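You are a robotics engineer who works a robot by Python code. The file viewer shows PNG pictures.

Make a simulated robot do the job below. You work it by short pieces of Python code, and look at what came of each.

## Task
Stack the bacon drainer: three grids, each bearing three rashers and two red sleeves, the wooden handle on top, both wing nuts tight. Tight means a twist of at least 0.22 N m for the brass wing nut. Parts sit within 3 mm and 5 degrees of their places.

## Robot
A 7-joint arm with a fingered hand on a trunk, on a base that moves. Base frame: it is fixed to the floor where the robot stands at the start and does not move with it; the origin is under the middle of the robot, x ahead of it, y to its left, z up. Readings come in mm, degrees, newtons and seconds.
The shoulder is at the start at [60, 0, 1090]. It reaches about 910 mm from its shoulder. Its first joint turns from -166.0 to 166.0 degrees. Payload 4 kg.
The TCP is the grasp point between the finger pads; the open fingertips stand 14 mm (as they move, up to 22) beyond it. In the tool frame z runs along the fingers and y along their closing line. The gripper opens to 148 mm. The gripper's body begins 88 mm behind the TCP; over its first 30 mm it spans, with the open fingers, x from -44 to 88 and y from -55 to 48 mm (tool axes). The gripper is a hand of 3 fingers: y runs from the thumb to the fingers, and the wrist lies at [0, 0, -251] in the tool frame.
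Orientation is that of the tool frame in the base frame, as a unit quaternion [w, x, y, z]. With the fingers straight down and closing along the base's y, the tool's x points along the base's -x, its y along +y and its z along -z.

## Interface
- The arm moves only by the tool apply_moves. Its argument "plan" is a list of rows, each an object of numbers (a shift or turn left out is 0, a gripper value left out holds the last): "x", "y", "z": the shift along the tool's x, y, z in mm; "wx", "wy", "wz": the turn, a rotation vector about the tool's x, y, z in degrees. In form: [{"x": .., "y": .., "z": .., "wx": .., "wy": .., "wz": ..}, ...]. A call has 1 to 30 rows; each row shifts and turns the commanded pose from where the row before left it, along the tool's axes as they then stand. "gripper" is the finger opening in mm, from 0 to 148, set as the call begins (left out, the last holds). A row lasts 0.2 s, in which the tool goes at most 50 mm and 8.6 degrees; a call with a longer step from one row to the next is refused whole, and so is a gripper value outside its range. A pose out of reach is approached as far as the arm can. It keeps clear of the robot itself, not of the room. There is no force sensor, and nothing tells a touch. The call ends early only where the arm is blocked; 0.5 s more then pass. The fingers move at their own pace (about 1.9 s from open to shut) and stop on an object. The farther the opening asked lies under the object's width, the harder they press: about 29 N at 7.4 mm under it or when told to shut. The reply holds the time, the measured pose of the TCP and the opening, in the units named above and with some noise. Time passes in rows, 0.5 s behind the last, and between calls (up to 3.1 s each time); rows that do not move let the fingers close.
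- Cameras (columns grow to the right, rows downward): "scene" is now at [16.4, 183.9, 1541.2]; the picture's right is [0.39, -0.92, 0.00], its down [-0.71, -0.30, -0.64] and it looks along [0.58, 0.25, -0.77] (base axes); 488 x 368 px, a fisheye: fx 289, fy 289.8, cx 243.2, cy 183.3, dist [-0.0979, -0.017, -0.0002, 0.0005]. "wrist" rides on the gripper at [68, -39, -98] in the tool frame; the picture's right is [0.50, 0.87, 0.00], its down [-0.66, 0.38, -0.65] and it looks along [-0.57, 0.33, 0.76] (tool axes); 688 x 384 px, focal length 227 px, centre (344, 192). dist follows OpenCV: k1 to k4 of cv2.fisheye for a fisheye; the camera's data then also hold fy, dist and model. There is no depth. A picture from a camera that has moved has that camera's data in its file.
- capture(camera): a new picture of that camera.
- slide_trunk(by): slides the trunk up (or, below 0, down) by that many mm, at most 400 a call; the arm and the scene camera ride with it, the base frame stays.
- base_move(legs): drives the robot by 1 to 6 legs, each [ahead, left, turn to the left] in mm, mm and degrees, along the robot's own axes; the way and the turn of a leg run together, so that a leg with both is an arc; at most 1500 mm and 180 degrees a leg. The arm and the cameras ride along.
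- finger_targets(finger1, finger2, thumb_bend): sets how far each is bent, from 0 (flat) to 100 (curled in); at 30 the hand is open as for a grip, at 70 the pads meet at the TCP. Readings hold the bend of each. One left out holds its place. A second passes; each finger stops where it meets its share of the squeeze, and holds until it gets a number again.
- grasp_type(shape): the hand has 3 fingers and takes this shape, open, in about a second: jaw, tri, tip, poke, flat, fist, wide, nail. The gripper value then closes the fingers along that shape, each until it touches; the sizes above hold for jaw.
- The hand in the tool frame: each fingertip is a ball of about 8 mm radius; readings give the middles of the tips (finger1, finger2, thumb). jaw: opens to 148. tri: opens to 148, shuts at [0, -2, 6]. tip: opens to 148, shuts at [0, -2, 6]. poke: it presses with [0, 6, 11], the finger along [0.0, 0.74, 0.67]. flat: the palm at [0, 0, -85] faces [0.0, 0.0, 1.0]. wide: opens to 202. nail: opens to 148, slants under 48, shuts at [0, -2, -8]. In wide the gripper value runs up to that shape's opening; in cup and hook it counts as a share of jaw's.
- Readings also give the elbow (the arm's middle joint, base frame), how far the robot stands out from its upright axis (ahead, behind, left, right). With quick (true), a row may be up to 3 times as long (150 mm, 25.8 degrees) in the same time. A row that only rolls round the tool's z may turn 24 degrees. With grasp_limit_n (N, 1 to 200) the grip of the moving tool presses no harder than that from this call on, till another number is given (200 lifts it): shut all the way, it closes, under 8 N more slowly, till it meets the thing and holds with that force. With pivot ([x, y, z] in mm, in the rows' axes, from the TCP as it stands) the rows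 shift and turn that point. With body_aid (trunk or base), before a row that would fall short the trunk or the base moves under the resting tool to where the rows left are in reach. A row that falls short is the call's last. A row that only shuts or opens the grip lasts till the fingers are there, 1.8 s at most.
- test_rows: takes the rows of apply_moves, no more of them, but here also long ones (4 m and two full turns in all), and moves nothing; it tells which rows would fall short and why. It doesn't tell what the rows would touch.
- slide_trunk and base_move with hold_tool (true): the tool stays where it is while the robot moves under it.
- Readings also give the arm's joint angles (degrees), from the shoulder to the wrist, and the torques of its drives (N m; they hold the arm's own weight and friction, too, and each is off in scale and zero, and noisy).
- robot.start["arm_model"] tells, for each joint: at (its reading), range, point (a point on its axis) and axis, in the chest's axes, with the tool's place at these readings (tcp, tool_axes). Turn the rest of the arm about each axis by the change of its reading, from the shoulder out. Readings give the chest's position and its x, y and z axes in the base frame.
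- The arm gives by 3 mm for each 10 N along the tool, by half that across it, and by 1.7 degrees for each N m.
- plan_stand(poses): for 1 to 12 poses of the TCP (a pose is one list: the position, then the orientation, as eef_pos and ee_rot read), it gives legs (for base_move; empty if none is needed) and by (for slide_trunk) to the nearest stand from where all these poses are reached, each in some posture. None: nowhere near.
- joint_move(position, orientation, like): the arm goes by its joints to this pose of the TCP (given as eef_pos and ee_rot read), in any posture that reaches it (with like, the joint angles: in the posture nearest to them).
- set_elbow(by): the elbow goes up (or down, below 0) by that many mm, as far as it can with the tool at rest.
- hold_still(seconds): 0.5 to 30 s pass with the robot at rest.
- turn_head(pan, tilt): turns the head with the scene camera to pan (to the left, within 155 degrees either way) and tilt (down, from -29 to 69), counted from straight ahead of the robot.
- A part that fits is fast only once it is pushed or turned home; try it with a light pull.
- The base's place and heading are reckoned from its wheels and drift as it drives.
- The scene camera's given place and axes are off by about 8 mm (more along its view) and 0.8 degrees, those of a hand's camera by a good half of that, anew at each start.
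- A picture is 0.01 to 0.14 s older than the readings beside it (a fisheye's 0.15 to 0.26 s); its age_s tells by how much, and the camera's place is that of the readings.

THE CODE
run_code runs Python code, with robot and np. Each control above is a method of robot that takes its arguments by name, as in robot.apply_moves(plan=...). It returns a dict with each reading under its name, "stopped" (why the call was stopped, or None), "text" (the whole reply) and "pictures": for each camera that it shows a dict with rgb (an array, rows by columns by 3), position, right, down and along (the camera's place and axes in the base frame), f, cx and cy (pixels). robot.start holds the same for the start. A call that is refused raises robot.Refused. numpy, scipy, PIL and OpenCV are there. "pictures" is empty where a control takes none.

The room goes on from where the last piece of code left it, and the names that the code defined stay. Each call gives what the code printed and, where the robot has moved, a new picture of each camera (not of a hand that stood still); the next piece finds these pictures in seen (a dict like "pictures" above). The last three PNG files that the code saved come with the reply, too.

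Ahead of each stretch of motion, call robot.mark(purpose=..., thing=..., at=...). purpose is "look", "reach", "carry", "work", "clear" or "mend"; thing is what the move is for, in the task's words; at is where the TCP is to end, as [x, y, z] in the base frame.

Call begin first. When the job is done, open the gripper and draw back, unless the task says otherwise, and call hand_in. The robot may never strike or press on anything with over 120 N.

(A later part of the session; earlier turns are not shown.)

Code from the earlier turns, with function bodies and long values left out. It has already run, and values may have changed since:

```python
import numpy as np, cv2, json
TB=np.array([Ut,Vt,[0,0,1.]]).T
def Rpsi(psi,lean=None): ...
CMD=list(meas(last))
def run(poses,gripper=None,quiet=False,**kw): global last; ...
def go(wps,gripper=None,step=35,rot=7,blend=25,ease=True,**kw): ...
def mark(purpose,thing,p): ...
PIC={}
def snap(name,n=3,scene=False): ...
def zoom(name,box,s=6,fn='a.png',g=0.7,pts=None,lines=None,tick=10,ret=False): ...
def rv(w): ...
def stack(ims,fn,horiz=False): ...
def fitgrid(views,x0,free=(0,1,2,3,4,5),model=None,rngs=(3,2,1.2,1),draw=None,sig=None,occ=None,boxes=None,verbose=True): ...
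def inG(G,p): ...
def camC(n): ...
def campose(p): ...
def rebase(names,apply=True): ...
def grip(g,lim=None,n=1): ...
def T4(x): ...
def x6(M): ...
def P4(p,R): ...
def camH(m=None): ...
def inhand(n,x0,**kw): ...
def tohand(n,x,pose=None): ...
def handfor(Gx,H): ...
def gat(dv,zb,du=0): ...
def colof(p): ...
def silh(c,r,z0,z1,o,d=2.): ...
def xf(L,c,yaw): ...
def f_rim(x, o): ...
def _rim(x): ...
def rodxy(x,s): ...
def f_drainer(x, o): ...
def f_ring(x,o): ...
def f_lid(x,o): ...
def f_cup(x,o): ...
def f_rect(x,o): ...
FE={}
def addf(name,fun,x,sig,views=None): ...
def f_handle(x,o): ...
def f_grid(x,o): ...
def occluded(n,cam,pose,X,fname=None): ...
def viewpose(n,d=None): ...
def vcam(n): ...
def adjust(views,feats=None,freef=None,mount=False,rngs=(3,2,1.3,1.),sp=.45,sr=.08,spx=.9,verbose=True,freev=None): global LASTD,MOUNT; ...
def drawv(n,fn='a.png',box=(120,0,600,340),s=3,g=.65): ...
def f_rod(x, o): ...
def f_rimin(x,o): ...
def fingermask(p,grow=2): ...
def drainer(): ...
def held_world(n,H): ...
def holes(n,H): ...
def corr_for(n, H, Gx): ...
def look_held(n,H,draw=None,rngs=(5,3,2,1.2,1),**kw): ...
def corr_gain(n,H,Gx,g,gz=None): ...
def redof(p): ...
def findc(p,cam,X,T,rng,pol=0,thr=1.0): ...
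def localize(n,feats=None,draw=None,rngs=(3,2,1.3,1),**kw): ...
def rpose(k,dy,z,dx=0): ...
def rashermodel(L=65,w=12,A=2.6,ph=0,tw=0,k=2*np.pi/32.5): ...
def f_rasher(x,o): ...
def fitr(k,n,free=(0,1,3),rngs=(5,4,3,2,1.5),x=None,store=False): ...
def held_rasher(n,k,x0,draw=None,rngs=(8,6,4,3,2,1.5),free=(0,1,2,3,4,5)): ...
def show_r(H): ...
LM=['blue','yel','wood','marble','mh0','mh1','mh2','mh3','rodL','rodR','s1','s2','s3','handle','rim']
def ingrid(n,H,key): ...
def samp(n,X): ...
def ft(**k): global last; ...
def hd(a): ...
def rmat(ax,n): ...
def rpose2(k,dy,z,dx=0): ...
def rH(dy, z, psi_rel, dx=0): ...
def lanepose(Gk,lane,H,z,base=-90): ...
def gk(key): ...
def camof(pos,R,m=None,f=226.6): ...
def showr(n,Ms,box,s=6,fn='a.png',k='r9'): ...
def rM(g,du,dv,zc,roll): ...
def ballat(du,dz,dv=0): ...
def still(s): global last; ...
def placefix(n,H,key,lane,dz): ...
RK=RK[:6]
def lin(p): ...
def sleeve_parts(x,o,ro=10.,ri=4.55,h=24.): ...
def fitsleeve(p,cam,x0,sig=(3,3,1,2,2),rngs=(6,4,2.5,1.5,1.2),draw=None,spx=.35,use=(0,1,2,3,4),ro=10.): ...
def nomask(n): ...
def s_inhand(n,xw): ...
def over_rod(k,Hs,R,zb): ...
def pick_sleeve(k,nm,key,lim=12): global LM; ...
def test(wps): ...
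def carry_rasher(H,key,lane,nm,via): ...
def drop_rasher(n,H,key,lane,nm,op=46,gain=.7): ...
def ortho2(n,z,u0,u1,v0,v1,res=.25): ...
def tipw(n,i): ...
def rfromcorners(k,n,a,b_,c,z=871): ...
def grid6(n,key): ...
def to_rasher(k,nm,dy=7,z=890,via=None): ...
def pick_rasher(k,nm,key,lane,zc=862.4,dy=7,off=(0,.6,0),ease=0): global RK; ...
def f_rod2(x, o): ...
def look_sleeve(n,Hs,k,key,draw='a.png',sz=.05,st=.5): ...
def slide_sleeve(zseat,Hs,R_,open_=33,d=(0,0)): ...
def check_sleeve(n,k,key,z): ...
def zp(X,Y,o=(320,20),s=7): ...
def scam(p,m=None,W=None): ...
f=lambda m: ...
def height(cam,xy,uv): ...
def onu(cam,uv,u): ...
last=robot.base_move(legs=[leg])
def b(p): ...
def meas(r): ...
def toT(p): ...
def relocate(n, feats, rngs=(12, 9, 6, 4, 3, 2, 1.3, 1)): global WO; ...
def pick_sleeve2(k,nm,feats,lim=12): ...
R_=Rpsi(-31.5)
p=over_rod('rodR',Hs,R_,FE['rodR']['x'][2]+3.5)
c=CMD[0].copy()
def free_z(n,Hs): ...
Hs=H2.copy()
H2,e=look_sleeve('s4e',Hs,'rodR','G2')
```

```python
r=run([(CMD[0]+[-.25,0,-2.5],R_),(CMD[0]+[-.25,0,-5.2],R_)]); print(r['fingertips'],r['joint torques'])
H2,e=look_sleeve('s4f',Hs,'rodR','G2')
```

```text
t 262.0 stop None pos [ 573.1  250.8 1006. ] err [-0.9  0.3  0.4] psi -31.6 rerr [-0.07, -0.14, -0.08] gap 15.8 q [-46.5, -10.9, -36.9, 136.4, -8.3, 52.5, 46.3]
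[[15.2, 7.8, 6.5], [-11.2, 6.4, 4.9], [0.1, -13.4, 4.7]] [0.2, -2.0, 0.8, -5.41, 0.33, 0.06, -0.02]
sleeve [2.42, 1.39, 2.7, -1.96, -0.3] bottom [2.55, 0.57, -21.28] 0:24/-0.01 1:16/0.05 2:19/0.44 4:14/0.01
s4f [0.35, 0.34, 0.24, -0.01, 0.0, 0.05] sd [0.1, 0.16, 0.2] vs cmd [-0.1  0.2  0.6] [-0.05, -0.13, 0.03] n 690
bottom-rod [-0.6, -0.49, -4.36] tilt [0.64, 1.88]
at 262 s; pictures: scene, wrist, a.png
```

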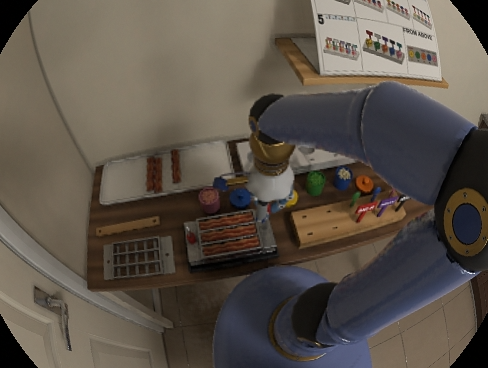

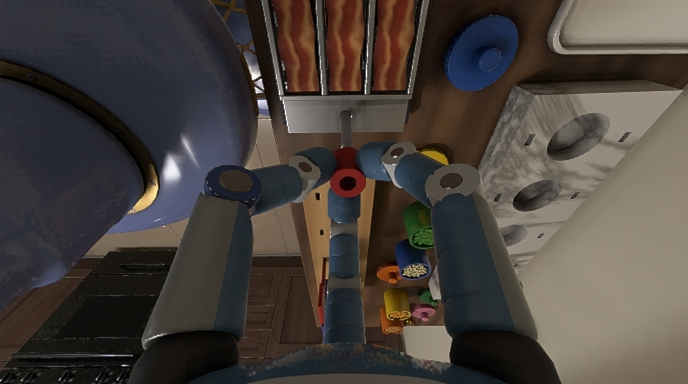

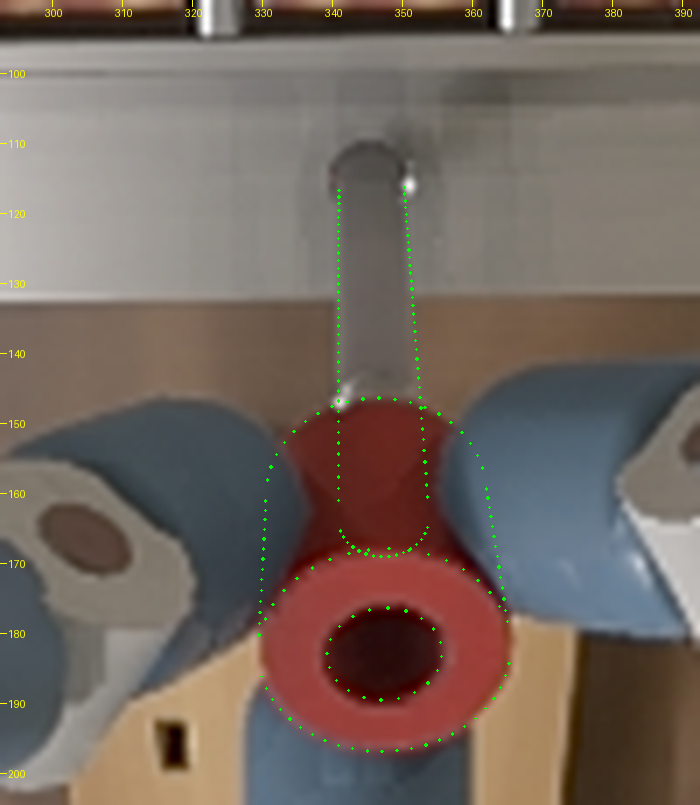

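```python
Hs[2]=3.3
slide_sleeve(912.3,Hs,R_,d=(.4,-.4))
x=check_sleeve('s4g','rodR','G2',936.3)
addf('R2',f_ring,[*FE['rodR']['x'][:2],936.2,10,4.5],[.3,.3,.3,.1,.1])
G=fitgrid([(PIC[n],vcam(n)) for n in ('s1j','s1d','s1i')],[577.4,591.4,860.3,0,0,-1],free=(0,1,2,5),rngs=(5,3,2,1.2,1))
print(TB.T@np.array(last['elbow']))
```

```text
t 263.6 stop None pos [573.4 249.5 933.9] err [-1.  -0.7  0.6] psi -31.6 rerr [-0.07, -0.14, -0.08] gap 15.3 q [-45.5, 1.9, -40.0, 142.5, 2.0, 36.0, 35.1]
[[14.2, 10.1, 4.6], [-11.8, 6.2, 6.6], [0.1, -13.4, 4.7]] [0.16, -5.43, 0.44, -4.67, 0.27, -0.19, 0.06]
t 264.9 stop None pos [573.5 249.4 934.4] err [-0.9 -0.7  1.1] psi -31.3 rerr [0.0, 0.0, 0.17] gap 33.1 q [-45.5, 1.8, -40.0, 142.5, 1.9, 36.0, 35.1]
tips [[21.0, 12.7, 5.8], [-21.1, 12.5, 5.7], [0.0, -23.3, 6.4]] [61.0, 61.0, 61.0]
s4g [1.45, 1.23, 0.53, -0.01, -0.02, -0.03] sd [0.05, 0.15, 0.11] vs cmd [0.8 0.5 0.7] [-0.04, -0.08, 0.07] n 491
sleeve [576.97, 250.43, 935.54, -0.17, -0.39] bottom [577.14, 250.36, 911.54] 0:14/0.50 1:15/0.09 2:10/0.68 4:19/-0.17
fit [577.74, 591.68, 860.15, 0.0, 0.0, -0.92] n [359, 346, 361] med 0.13
[ 353.2  236.3 1425.5]
at 265 s; pictures: scene, wrist, a.png
```

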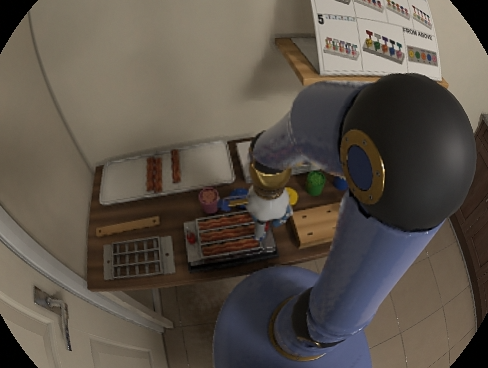

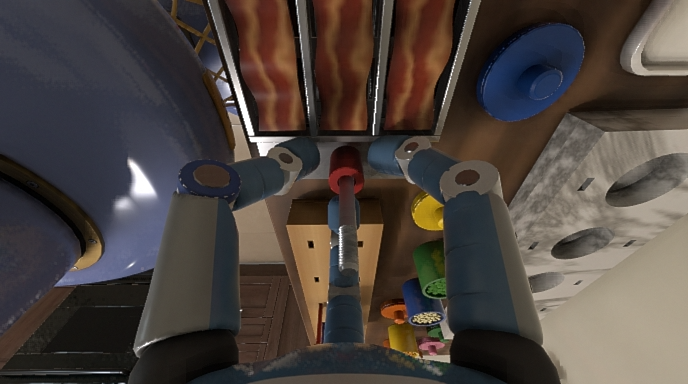

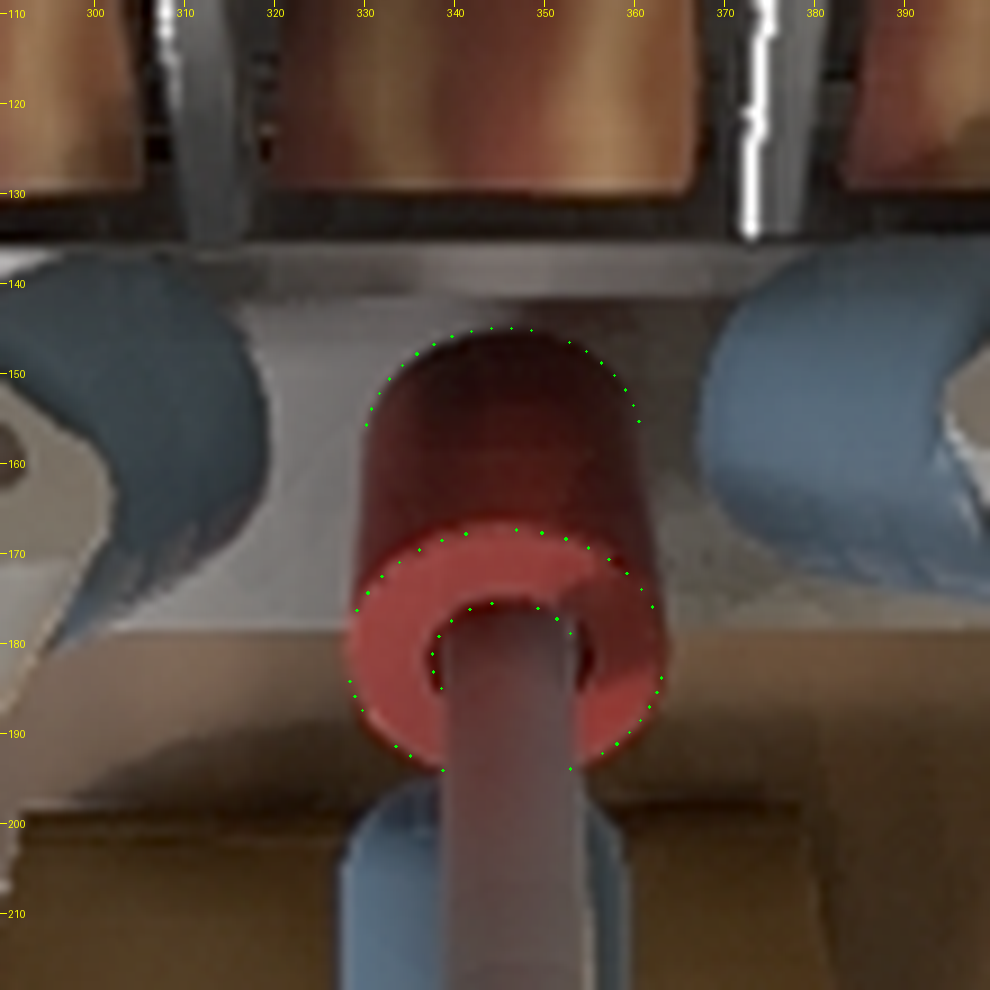

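```python
G[2]=860.2
pg=inG(G,(31.5,-14,40)); c=CMD[0].copy()
mark('reach','grid',inG(G,(31.5,-14,15)))
r=go([(np.r_[c[:2],1020],None),((596,340,1026),-20),((612,480,1018),-4),(pg+[0,-8,35],G[5]),(pg,G[5])],gripper=113,step=34,blend=12); snap('g3a',3); print(r['fingertips'])
localize('g3a',feats=LM+['G2','pink','L2'])
G=fitgrid([(PIC['g3a'],vcam('g3a'))],G,free=(0,1,2,5),rngs=(4,3,2,1.2,1),draw='a.png')
print('tips in grid',[(rv([0,0,-G[5]])@(tipw('g3a',i)-G[:3])).round(1) for i in range(3)])
```

```text
t 269.0 stop None pos [609.6 576.6 899.1] err [ 0.6 -0.6 -1.1] psi -1.1 rerr [-0.16, 0.03, -0.21] gap 112.1 q [-63.4, 33.2, -17.6, 103.4, 13.5, 45.6, 39.9]
[[54.5, 32.0, 5.3], [-55.9, 31.8, 5.4], [1.1, -64.6, 6.4]]
g3a [0.26, -0.1, 0.12, 0.04, -0.03, -0.04] sd [0.2, 0.25, 0.23] vs cmd [ 0.7 -0.7 -0.5] [-0.02, 0.06, -0.2] n 223
fit [576.93, 592.0, 860.92, 0.0, 0.0, -0.94] n [614] med 0.23
tips in grid [array([65.2, 39.4, 33.4]), array([ 64.7, -71. ,  33.4]), array([-31.5, -13.7,  32.5])]
at 269 s; pictures: scene, wrist, a.png
```

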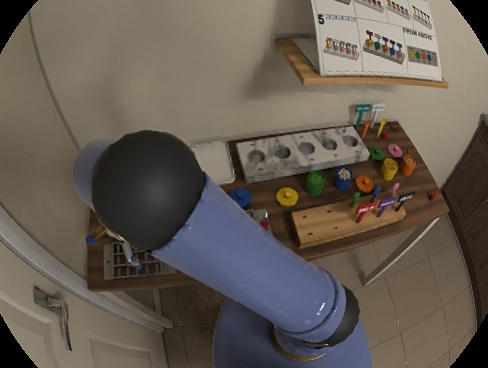

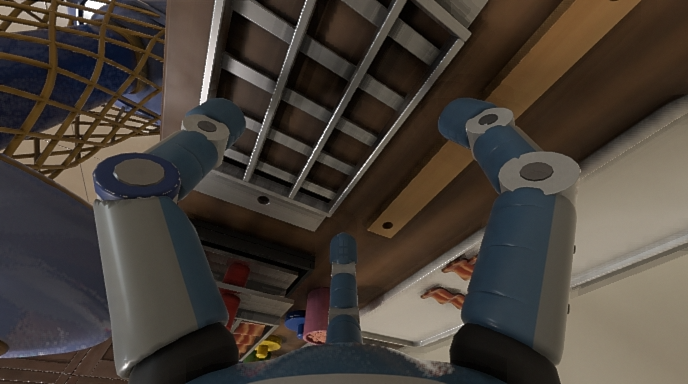

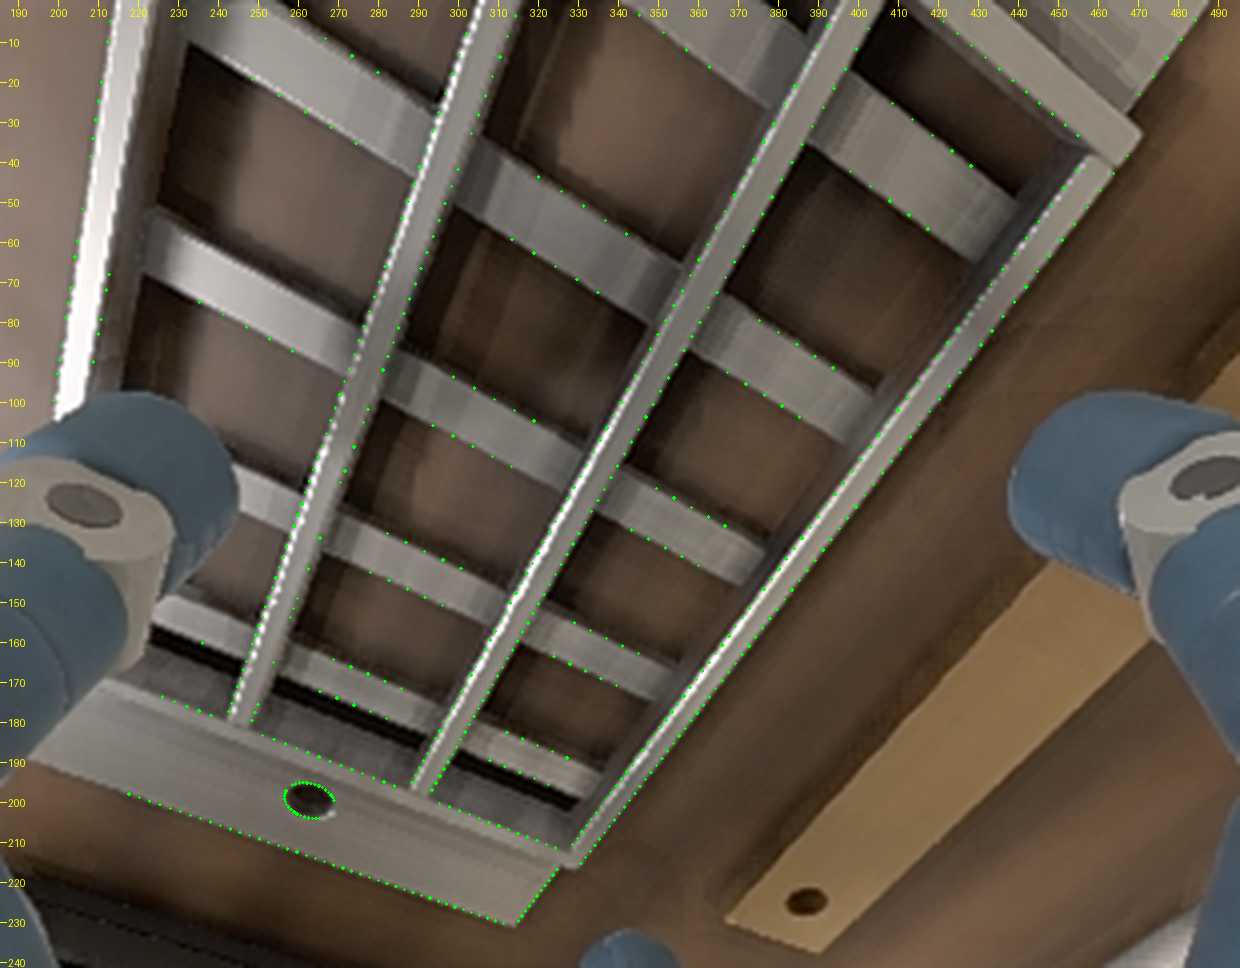

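```python
c=CMD[0].copy(); R_=CMD[1]; p=np.r_[c[:2]+[-.6,0],876.2]
r=run([(p+[0,0,14],R_),(p+[0,0,4],R_),(p,R_)]); print(r['fingertips'],r['joint torques'])
r=run([(p,R_)]*4,gripper=84,grasp_limit_n=12); print(r['fingertips'],r['joint torques'])
snap('g3b',3); H=inhand('g3b',[-32,13.5,-15,0,0,0],rngs=(6,4,3,2,1.2,1),draw='a.png')
```

```text
t 269.9 stop None pos [608.6 576.6 875.5] err [ 0.1 -0.5 -0.7] psi -1.1 rerr [-0.16, 0.03, -0.21] gap 112.1 q [-62.6, 35.8, -16.6, 104.0, 14.4, 42.5, 39.2]
[[54.5, 32.0, 5.3], [-55.9, 31.8, 5.4], [1.1, -64.6, 6.4]] [0.2, -14.33, -1.21, -4.74, 0.12, -0.04, 0.01]
t 271.8 stop None pos [608.7 576.6 875.8] err [ 0.2 -0.6 -0.4] psi -1.1 rerr [-0.06, 0.1, -0.21] gap 86.0 q [-62.7, 35.7, -16.6, 104.0, 14.4, 42.4, 39.2]
[[39.1, 25.8, 6.0], [-37.9, 25.5, 6.0], [-0.5, -56.2, 6.0]] [0.23, -14.03, -1.04, -4.92, 0.13, 0.1, -0.01]
fit [-32.51, 14.38, -16.0, -0.12, -0.39, -0.1] n [523] med 0.14
at 272 s; pictures: scene, wrist, a.png
```

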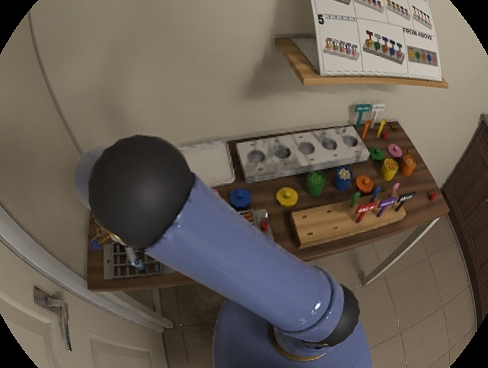

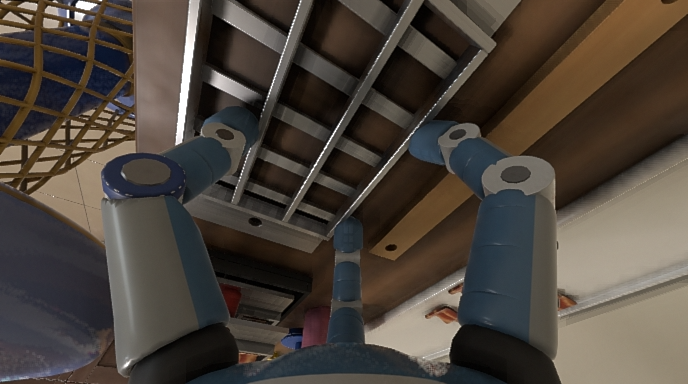

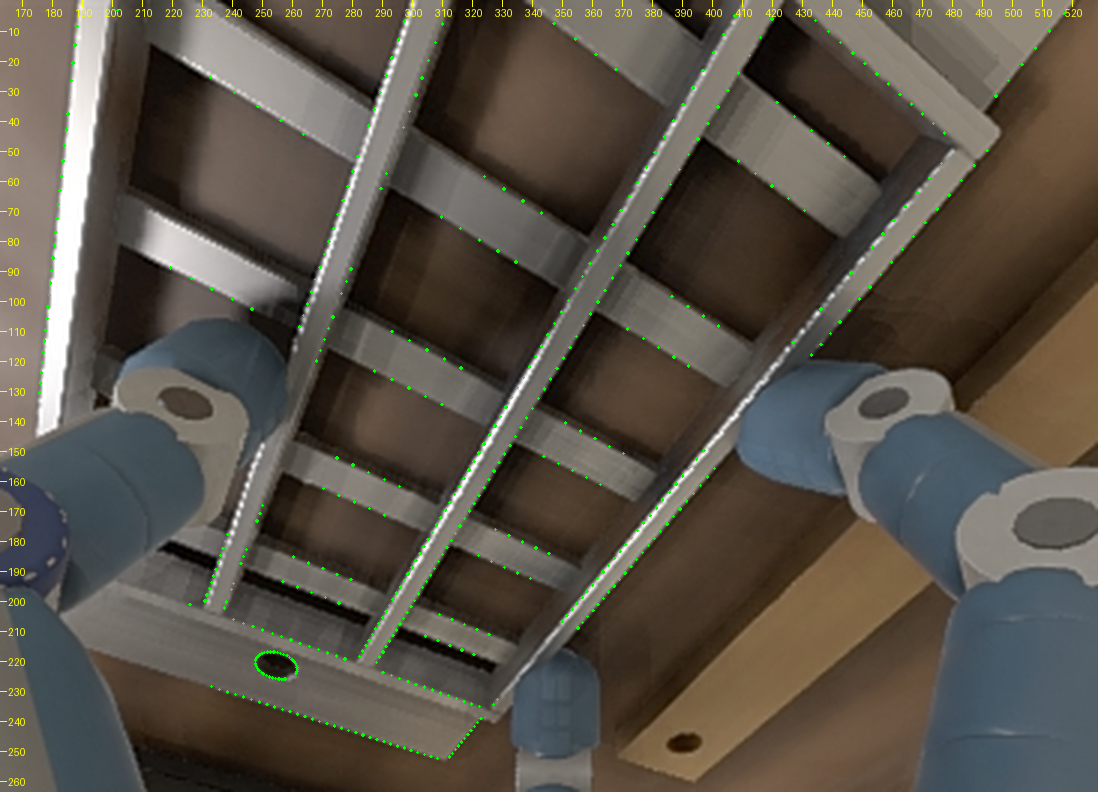

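```python
mark('carry','grid',(611,324,952))
r=run([(p+[0,0,dz],R_) for dz in (-2.5,-4,-4,1,8,15)]); print(r['fingertips'],r['joint torques'])
snap('g3c',3); H=inhand('g3c',H,rngs=(6,4,3,2,1.2,1),draw='a.png')
```

```text
t 273.5 stop None pos [608.5 578.4 890.3] err [ 0.   1.3 -0.9] psi -1.1 rerr [-0.16, 0.03, -0.21] gap 85.6 q [-63.3, 34.0, -17.1, 103.8, 13.5, 44.3, 40.1]
[[39.0, 25.0, 6.4], [-37.9, 24.5, 6.7], [0.1, -58.2, 6.2]] [0.38, -14.47, -1.34, -5.97, 0.07, 0.08, 0.03]
fit [-33.57, 14.2, -16.07, -0.36, -0.36, -0.31] n [497] med 0.13
at 274 s; pictures: scene, wrist, a.png
```

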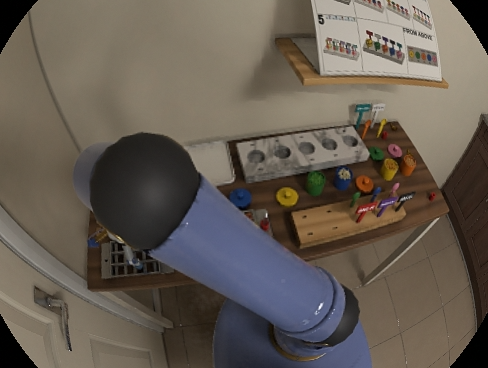

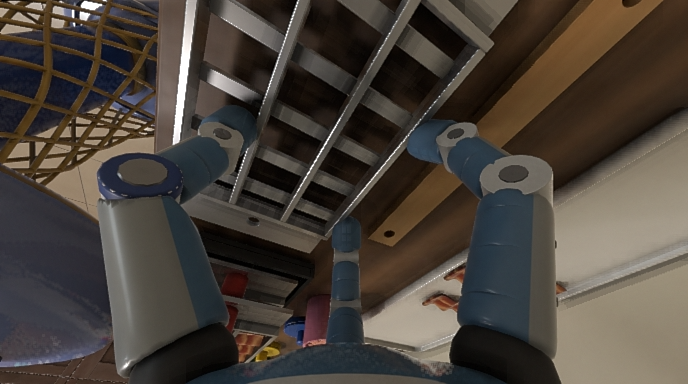

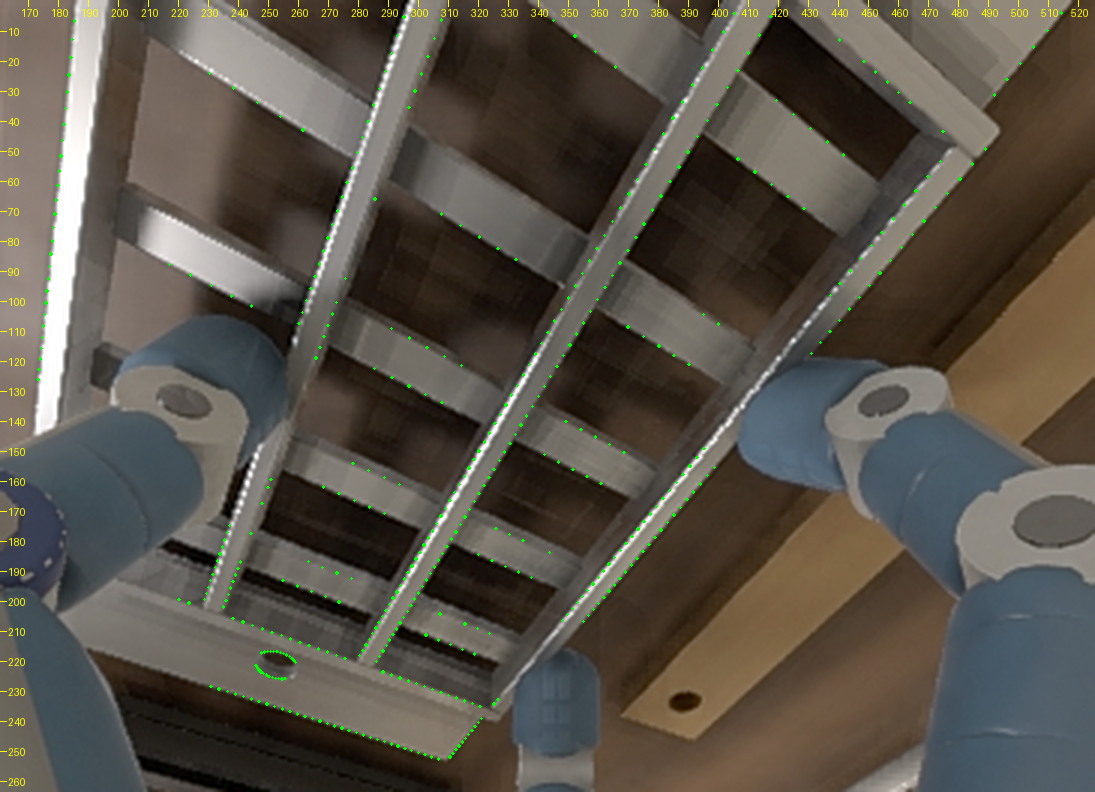

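```python
r=go([(CMD[0]+[0,-2,24],None)],step=12); snap('g3d',3); print(r['fingertips']); H=inhand('g3d',H,rngs=(3,2,1.2,1))
```

```text
t 274.7 stop None pos [608.7 576.5 915.5] err [0.3 1.3 0.3] psi -1.1 rerr [-0.16, 0.03, -0.21] gap 85.5 q [-63.7, 31.2, -17.7, 103.3, 12.3, 47.4, 40.8]
[[39.0, 25.0, 6.4], [-39.1, 25.7, 6.4], [0.1, -58.2, 6.2]]
fit [-33.51, 14.23, -16.15, -0.44, -0.16, -0.28] n [509] med 0.13
at 275 s; pictures: scene, wrist
```

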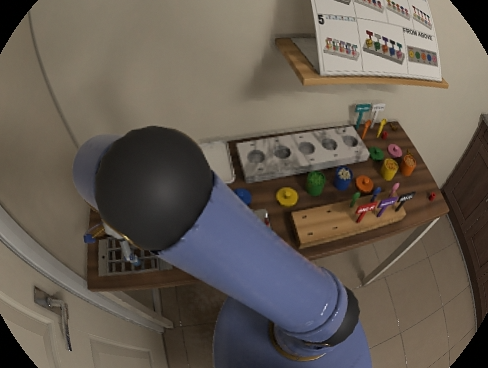

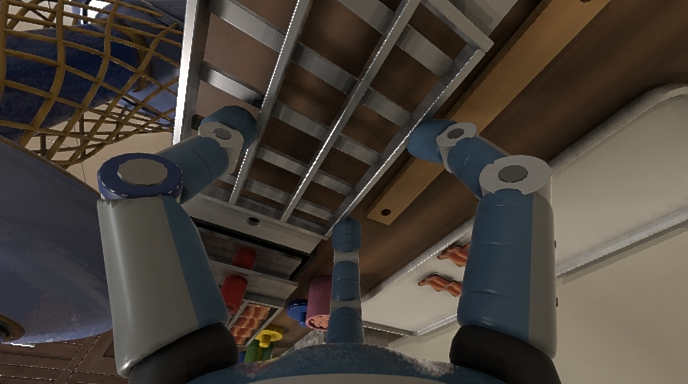

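```python
DR=drainer()
w=[handfor(gat(242,985),H),handfor(gat(202,1014),H),handfor(gat(60,1008),H),handfor(gat(4,999),H),handfor(gat(0,993.3),H)]
r=go(w,step=28,blend=14); print(r['fingertips'])
del FE['L2'],FE['R2']
H=look_held('g3e',H); drawv('g3e','a.png')
```

```text
t 277.9 stop None pos [ 613.   322.5 1009.6] err [ 0.7 -1.   0.4] psi -1.1 rerr [-0.03, -0.16, -0.09] gap 85.9 q [-46.9, 0.1, -29.1, 126.9, 0.6, 53.0, 18.4]
[[39.0, 25.0, 6.4], [-39.1, 25.7, 6.4], [0.1, -58.2, 6.2]]
fit [-33.4, 14.12, -16.33, -0.54, -0.64, -0.26] n [453] med 0.13
g3e [0.84, 0.34, -0.33, 0.03, -0.05, 0.02] sd [0.1, 0.2, 0.2] vs cmd [ 0.6 -0.8  0.1] [0.01, -0.13, -0.05] n 606
rodL hole-rod [0.81, -0.9, 3.99]
rodR hole-rod [0.71, -0.84, 3.96]
world [579.73, 337.52, 993.14, -0.09, -0.61, -1.34]
at 278 s; pictures: scene, wrist, a.png
```

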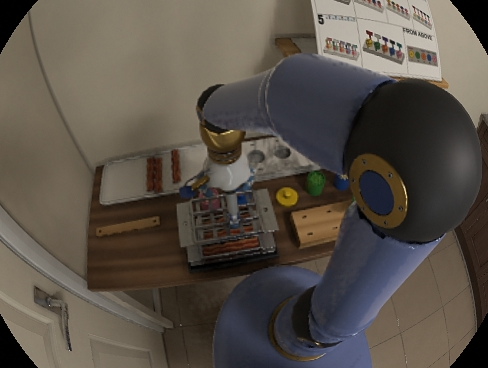

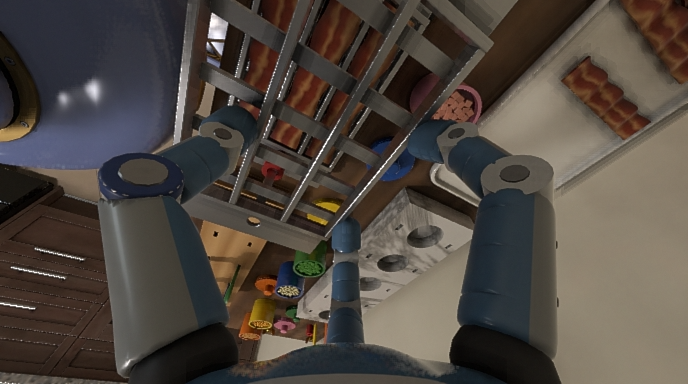

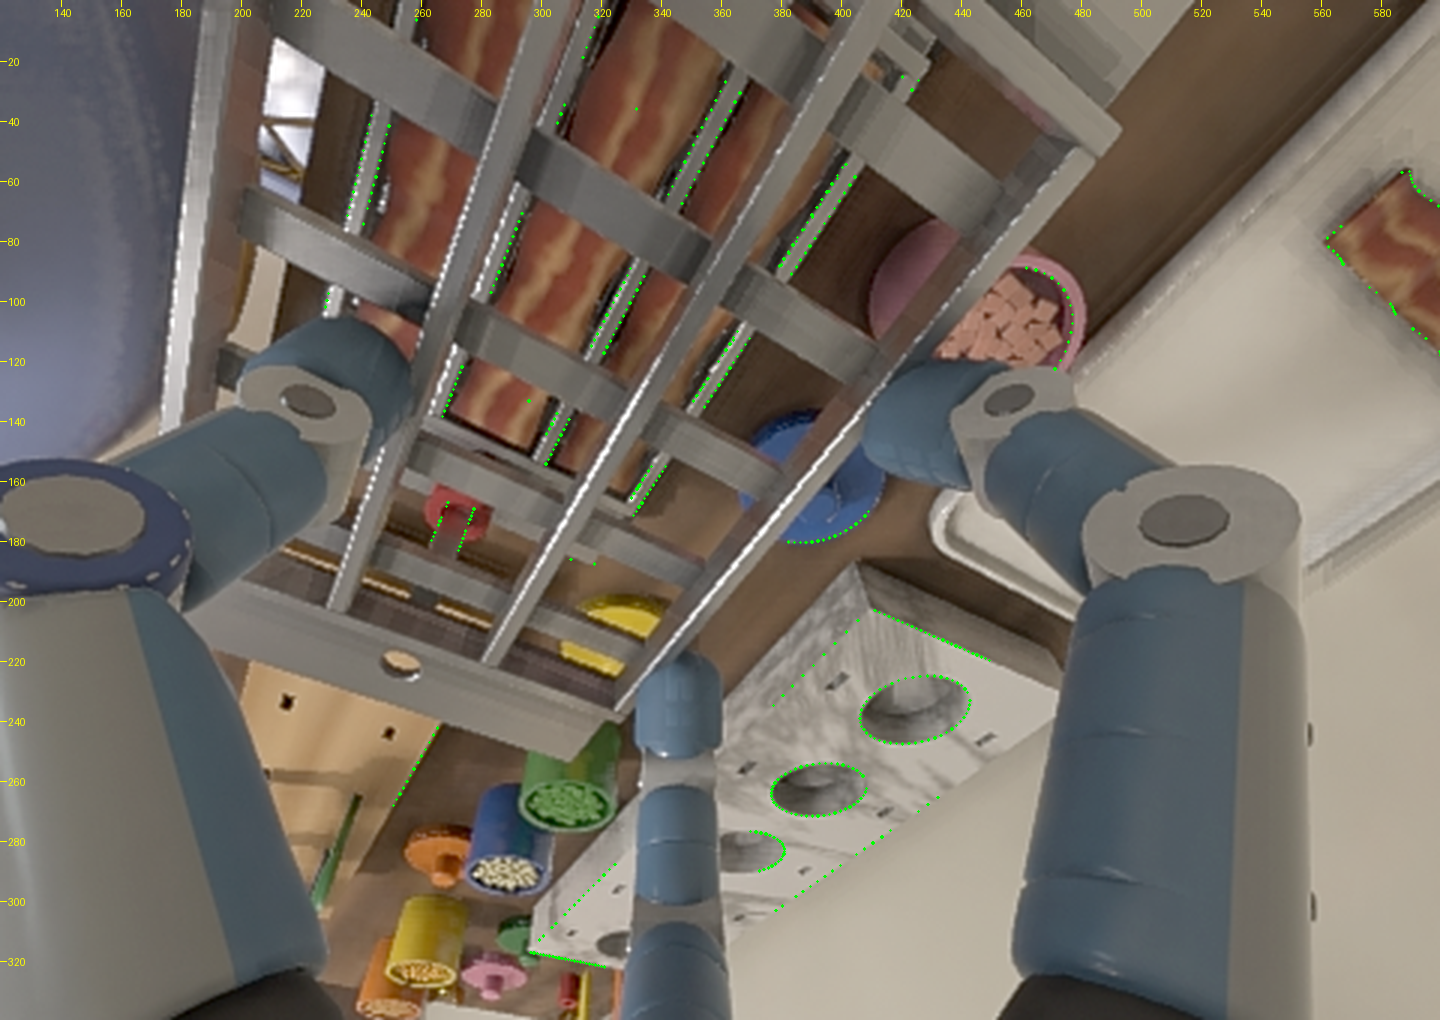

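```python
r=run([(CMD[0]+[-.5,.35,-3.0],CMD[1])])
H=look_held('g3f',H,rngs=(2,1.2,1))
```

```text
t 278.4 stop None pos [ 612.5  322.6 1006.3] err [ 0.7 -1.2  0.1] psi -1.1 rerr [-0.19, -0.13, -0.09] gap 85.9 q [-46.9, 0.6, -29.0, 127.1, 0.8, 52.4, 18.3]
fit [-33.4, 14.14, -16.33, -0.54, -0.67, -0.26] n [461] med 0.13
g3f [1.17, 0.57, -0.19, 0.06, -0.06, 0.03] sd [0.1, 0.19, 0.21] vs cmd [ 1.6 -0.5  0.1] [-0.07, -0.11, -0.05] n 565
rodL hole-rod [1.25, -0.27, 0.91]
rodR hole-rod [1.15, -0.22, 1.12]
world [580.17, 338.14, 990.18, -0.17, -0.62, -1.34]
at 278 s; pictures: scene, wrist
```

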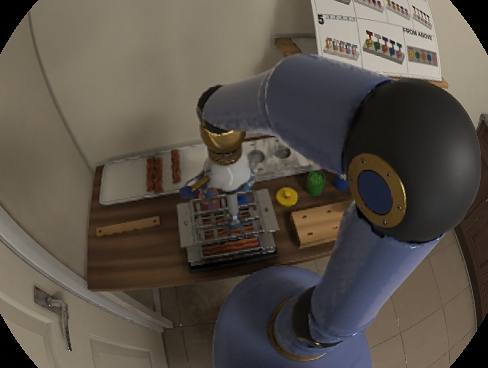

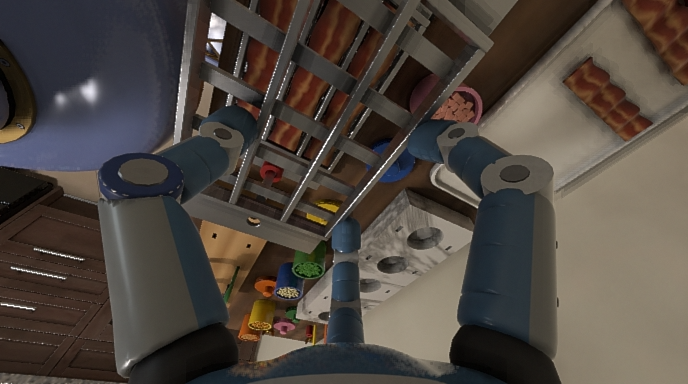

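```python
c=CMD[0]+[-.95,0,0]
r=run([(c,CMD[1]),(c+[0,0,-2.2],CMD[1]),(c+[0,0,-5],CMD[1])]); print(r['fingertips'],r['joint torques'])
H=look_held('g3g',H,rngs=(3,2,1.2,1)); drawv('g3g','a.png',(190,170,330,270),9)
```

```text
t 279.4 stop None pos [ 611.2  323.8 1001.6] err [0.3 0.  0.4] psi -1.1 rerr [-0.19, -0.13, -0.09] gap 85.9 q [-46.9, 0.9, -28.9, 127.7, 1.0, 51.4, 18.2]
[[39.0, 25.0, 6.4], [-39.1, 25.7, 6.4], [0.1, -58.2, 6.2]] [0.43, -6.58, -0.09, -6.24, 0.09, 0.11, 0.01]
fit [-33.4, 14.14, -16.33, -0.6, -0.64, -0.27] n [475] med 0.13
g3g [0.75, 0.18, -0.34, 0.03, -0.03, -0.01] sd [0.09, 0.19, 0.21] vs cmd [1.2 0.3 0.3] [-0.09, -0.1, -0.05] n 573
rodL hole-rod [-0.02, 0.55, -4.07]
rodR hole-rod [-0.16, 0.61, -3.61]
world [578.88, 338.97, 985.32, -0.25, -0.58, -1.35]
at 279 s; pictures: scene, wrist, a.png
```

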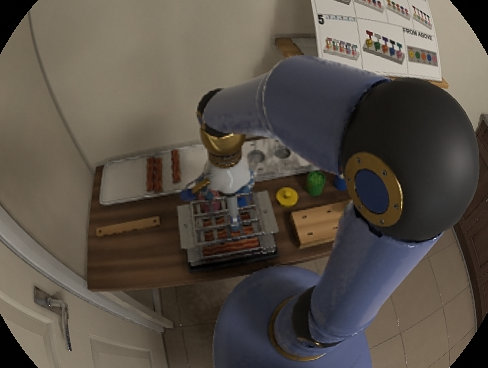

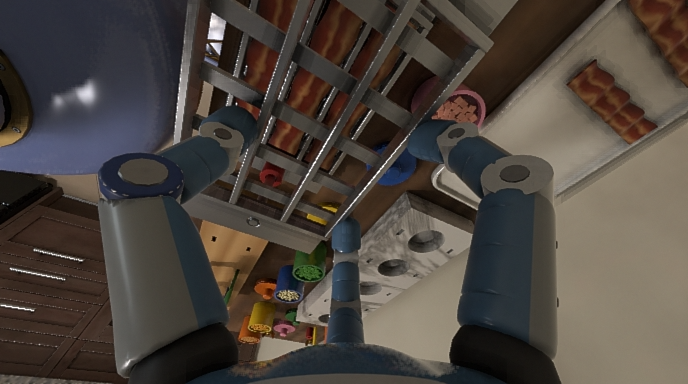

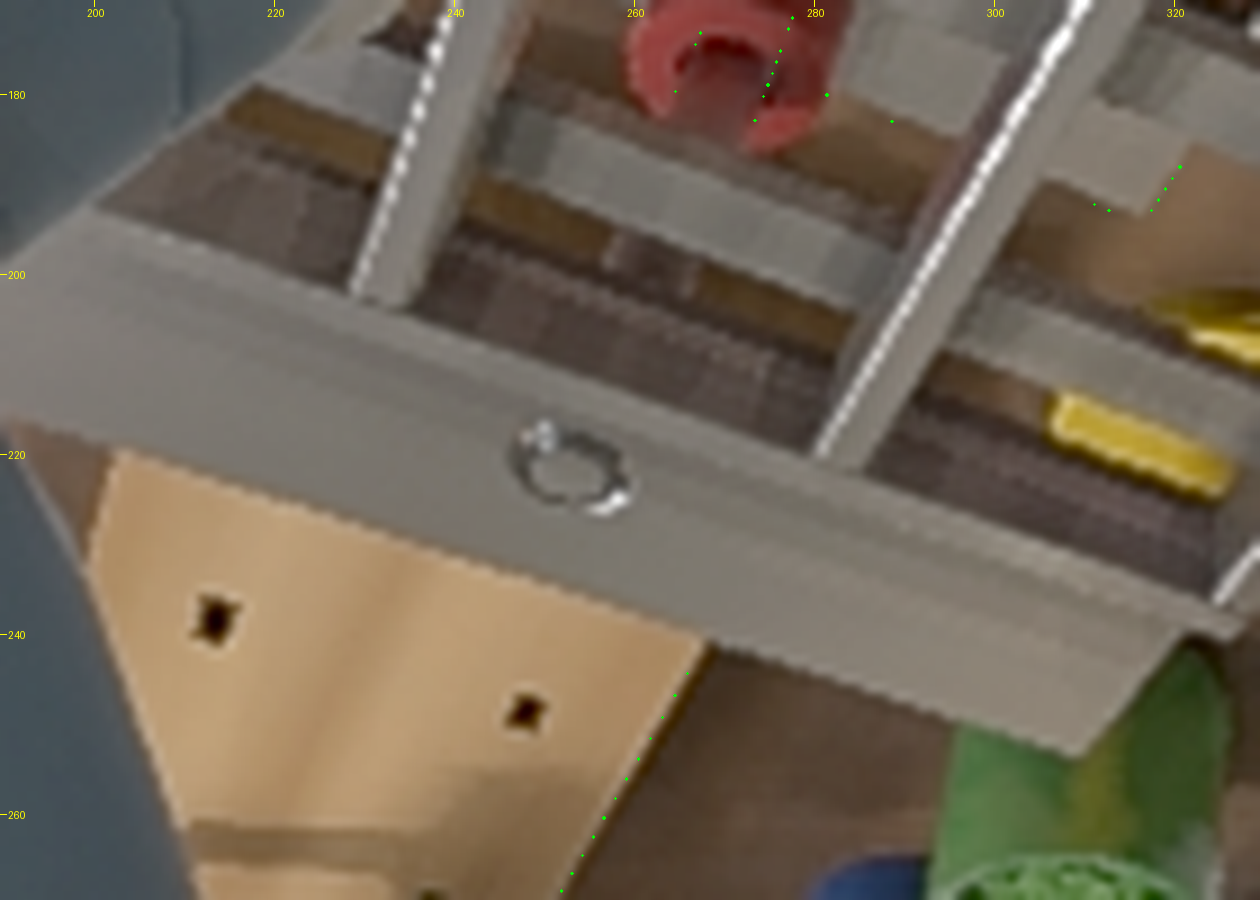

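```python
c=CMD[0].copy()
r=go([(c+[0,-.2,-10],None),(c+[0,-.3,-49.2],None)],step=13,blend=0); print(r['fingertips'],r['joint torques'])
mark('clear','grid',CMD[0]+[0,0,50])
r=grip(112); snap('g3h',4)
G2=FE.pop('G2'); RODZ=944
Gx=inhand('g3h',H,rngs=(3,2,1.2,1)); PIC['g3h']['held']=[('grid',Gx)]
localize('g3h',feats=[k for k in LM if k!='rim']+['pink']+RK); M=holes('g3h',Gx); drawv('g3h','a.png')
```

```text
t 280.8 stop None pos [610.6 323.1 953.1] err [-0.2 -0.4  1.1] psi -1.1 rerr [-0.19, -0.13, -0.09] gap 85.9 q [-50.5, 7.5, -34.1, 131.7, 6.8, 42.3, 12.4]
[[39.0, 25.0, 6.4], [-38.1, 23.5, 5.3], [0.1, -58.2, 6.2]] [0.69, -7.65, -0.17, -5.3, 0.03, 0.01, 0.06]
t 282.3 stop None pos [610.7 323.1 952.9] err [-0.2 -0.3  0.9] psi -1.1 rerr [0.01, -0.0, -0.09] gap 112.6 q [-50.3, 7.6, -34.0, 131.6, 6.9, 42.3, 12.2]
tips [[55.5, 33.0, 5.8], [-54.8, 31.2, 6.3], [-0.3, -64.0, 6.5]] [40.0, 40.0, 39.0]
fit [-33.62, 14.1, -16.32, -0.42, -0.21, -0.29] n [542] med 0.15
g3h [0.78, 0.31, -0.44, 0.02, 0.03, 0.05] sd [0.15, 0.22, 0.24] vs cmd [ 0.8 -0.5  0.4] [-0.01, 0.02, -0.0] n 268
rodL hole-rod [-0.79, -0.56, -52.72]
rodR hole-rod [-0.84, -0.5, -53.04]
world [578.16, 337.86, 936.28, 0.01, -0.02, -1.32]
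at 282 s; pictures: scene, wrist, a.png
```

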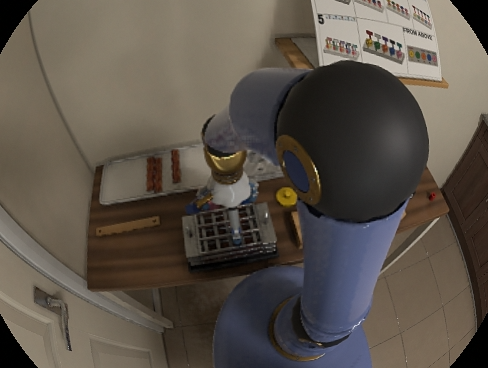

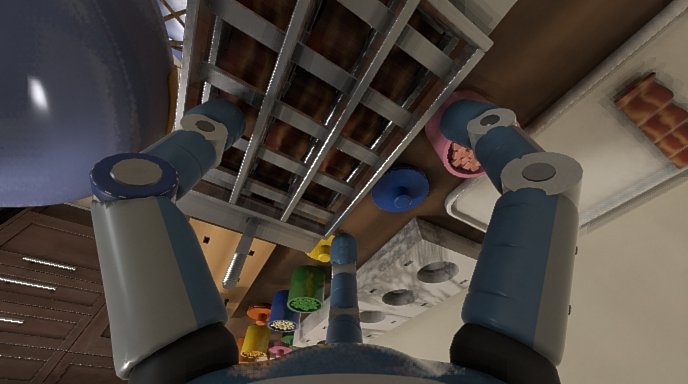

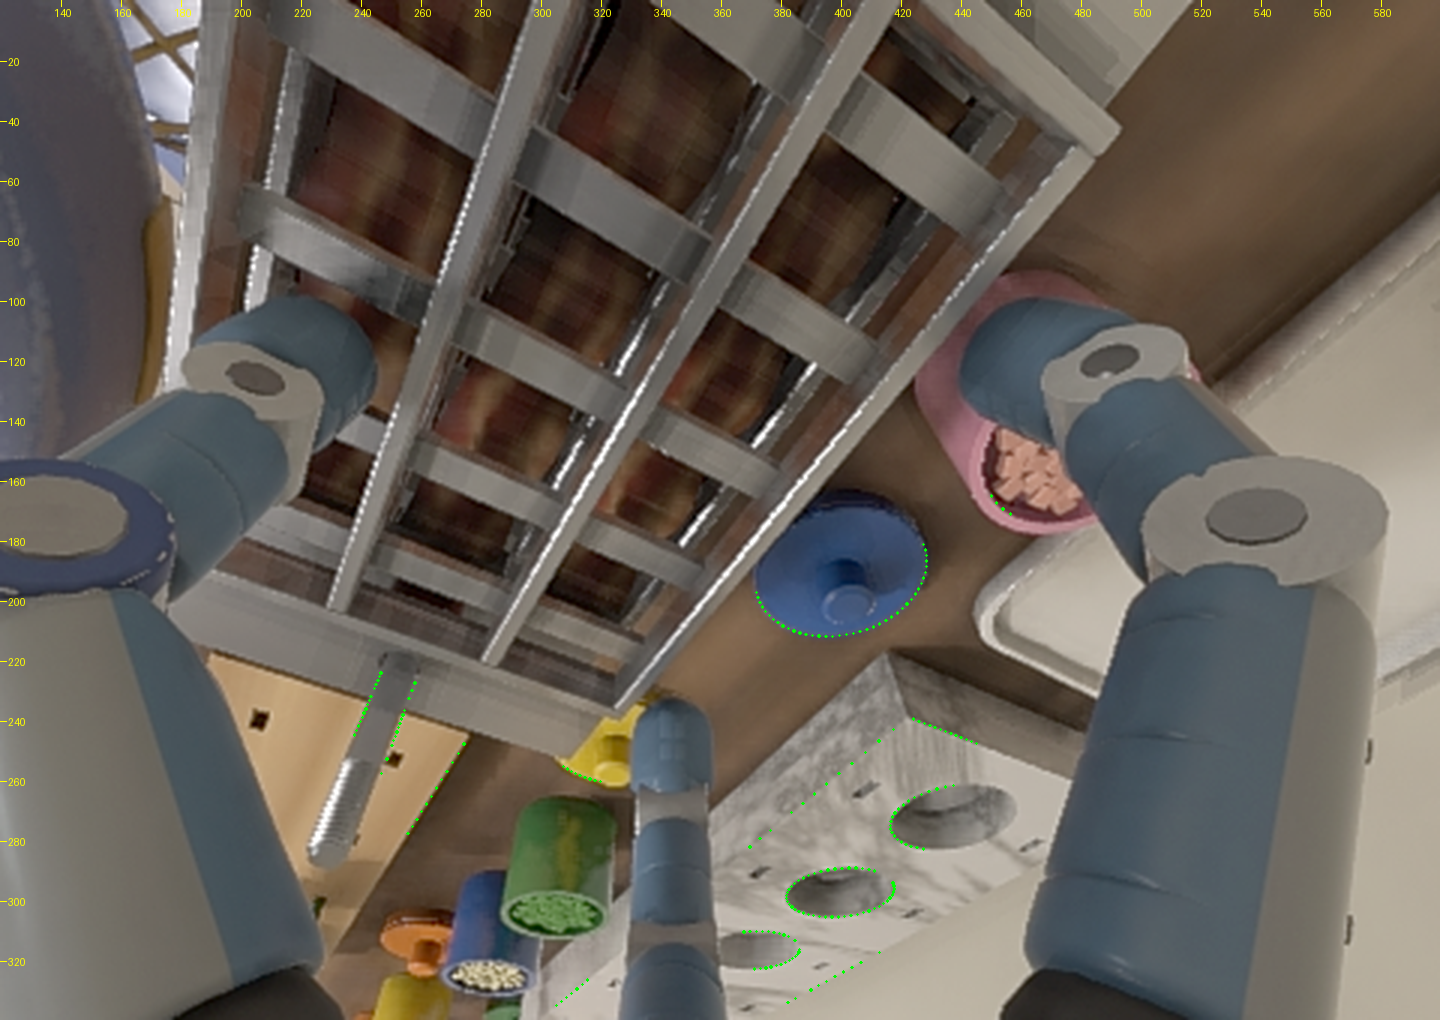

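```python
addf('G3',f_grid,[578.25,337.85,936.25,-1.3],[.3,.3,.2,.1]); LM=[k for k in LM if k!='rim']
mark('clear','grid',(655,338,984))
c=CMD[0].copy()
r=go([(c+[0,0,22],None),((655,340,984),0)],step=24,blend=10)
FE['r6']['x'][4]=65.4
p,ps_=rpose('r6',7,890,-7)
mark('reach','rasher',rpose('r6',7,863,-7)[0])
last=robot.grasp_type(shape='nail'); snap('r6z',3)
r=go([((735,385,975),35),(p+[-22,-12,36],82),(p,ps_)],gripper=46,step=34,rot=8,grasp_limit_n=12); print(r['shape'],r['fingertips'],r['joint torques'])
snap('r6a',4); localize('r6a',feats=LM+['pink','r5'])
print(FE['r6']['x'][:4],fitr('r6','r6a',store=True)[:4]); drawv('r6a','a.png',(0,0,688,384),2)
```

```text
t 283.6 stop None pos [656.3 338.4 984.1] err [ 1.3 -1.6  0.1] psi -0.5 rerr [-0.29, -0.19, -0.46] gap 112.7 q [-49.0, 11.4, -33.2, 120.2, 7.8, 50.4, 11.5]
t 287.5 stop None pos [855.6 460.5 890. ] err [1.7 0.1 0. ] psi 89.7 rerr [-0.25, -0.07, 0.09] gap 48.3 q [-28.5, 53.6, -8.9, 64.6, 7.8, 62.3, -70.3]
nail [[27.5, 15.7, -9.8], [-27.0, 15.2, -9.5], [0.0, -31.6, -8.0]] [0.04, -18.57, -0.91, -6.04, 0.05, 0.0, 0.05]
r6a [0.25, 0.52, 0.57, 0.02, -0.01, -0.01] sd [0.36, 0.28, 0.34] vs cmd [1.3 0.2 0.9] [-0.21, -0.06, 0.02] n 26
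[860.8 453.3 869.1  -0.4] [858.8 453.4 869.1  -0.5]
at 287 s; pictures: scene, wrist, a.png
```

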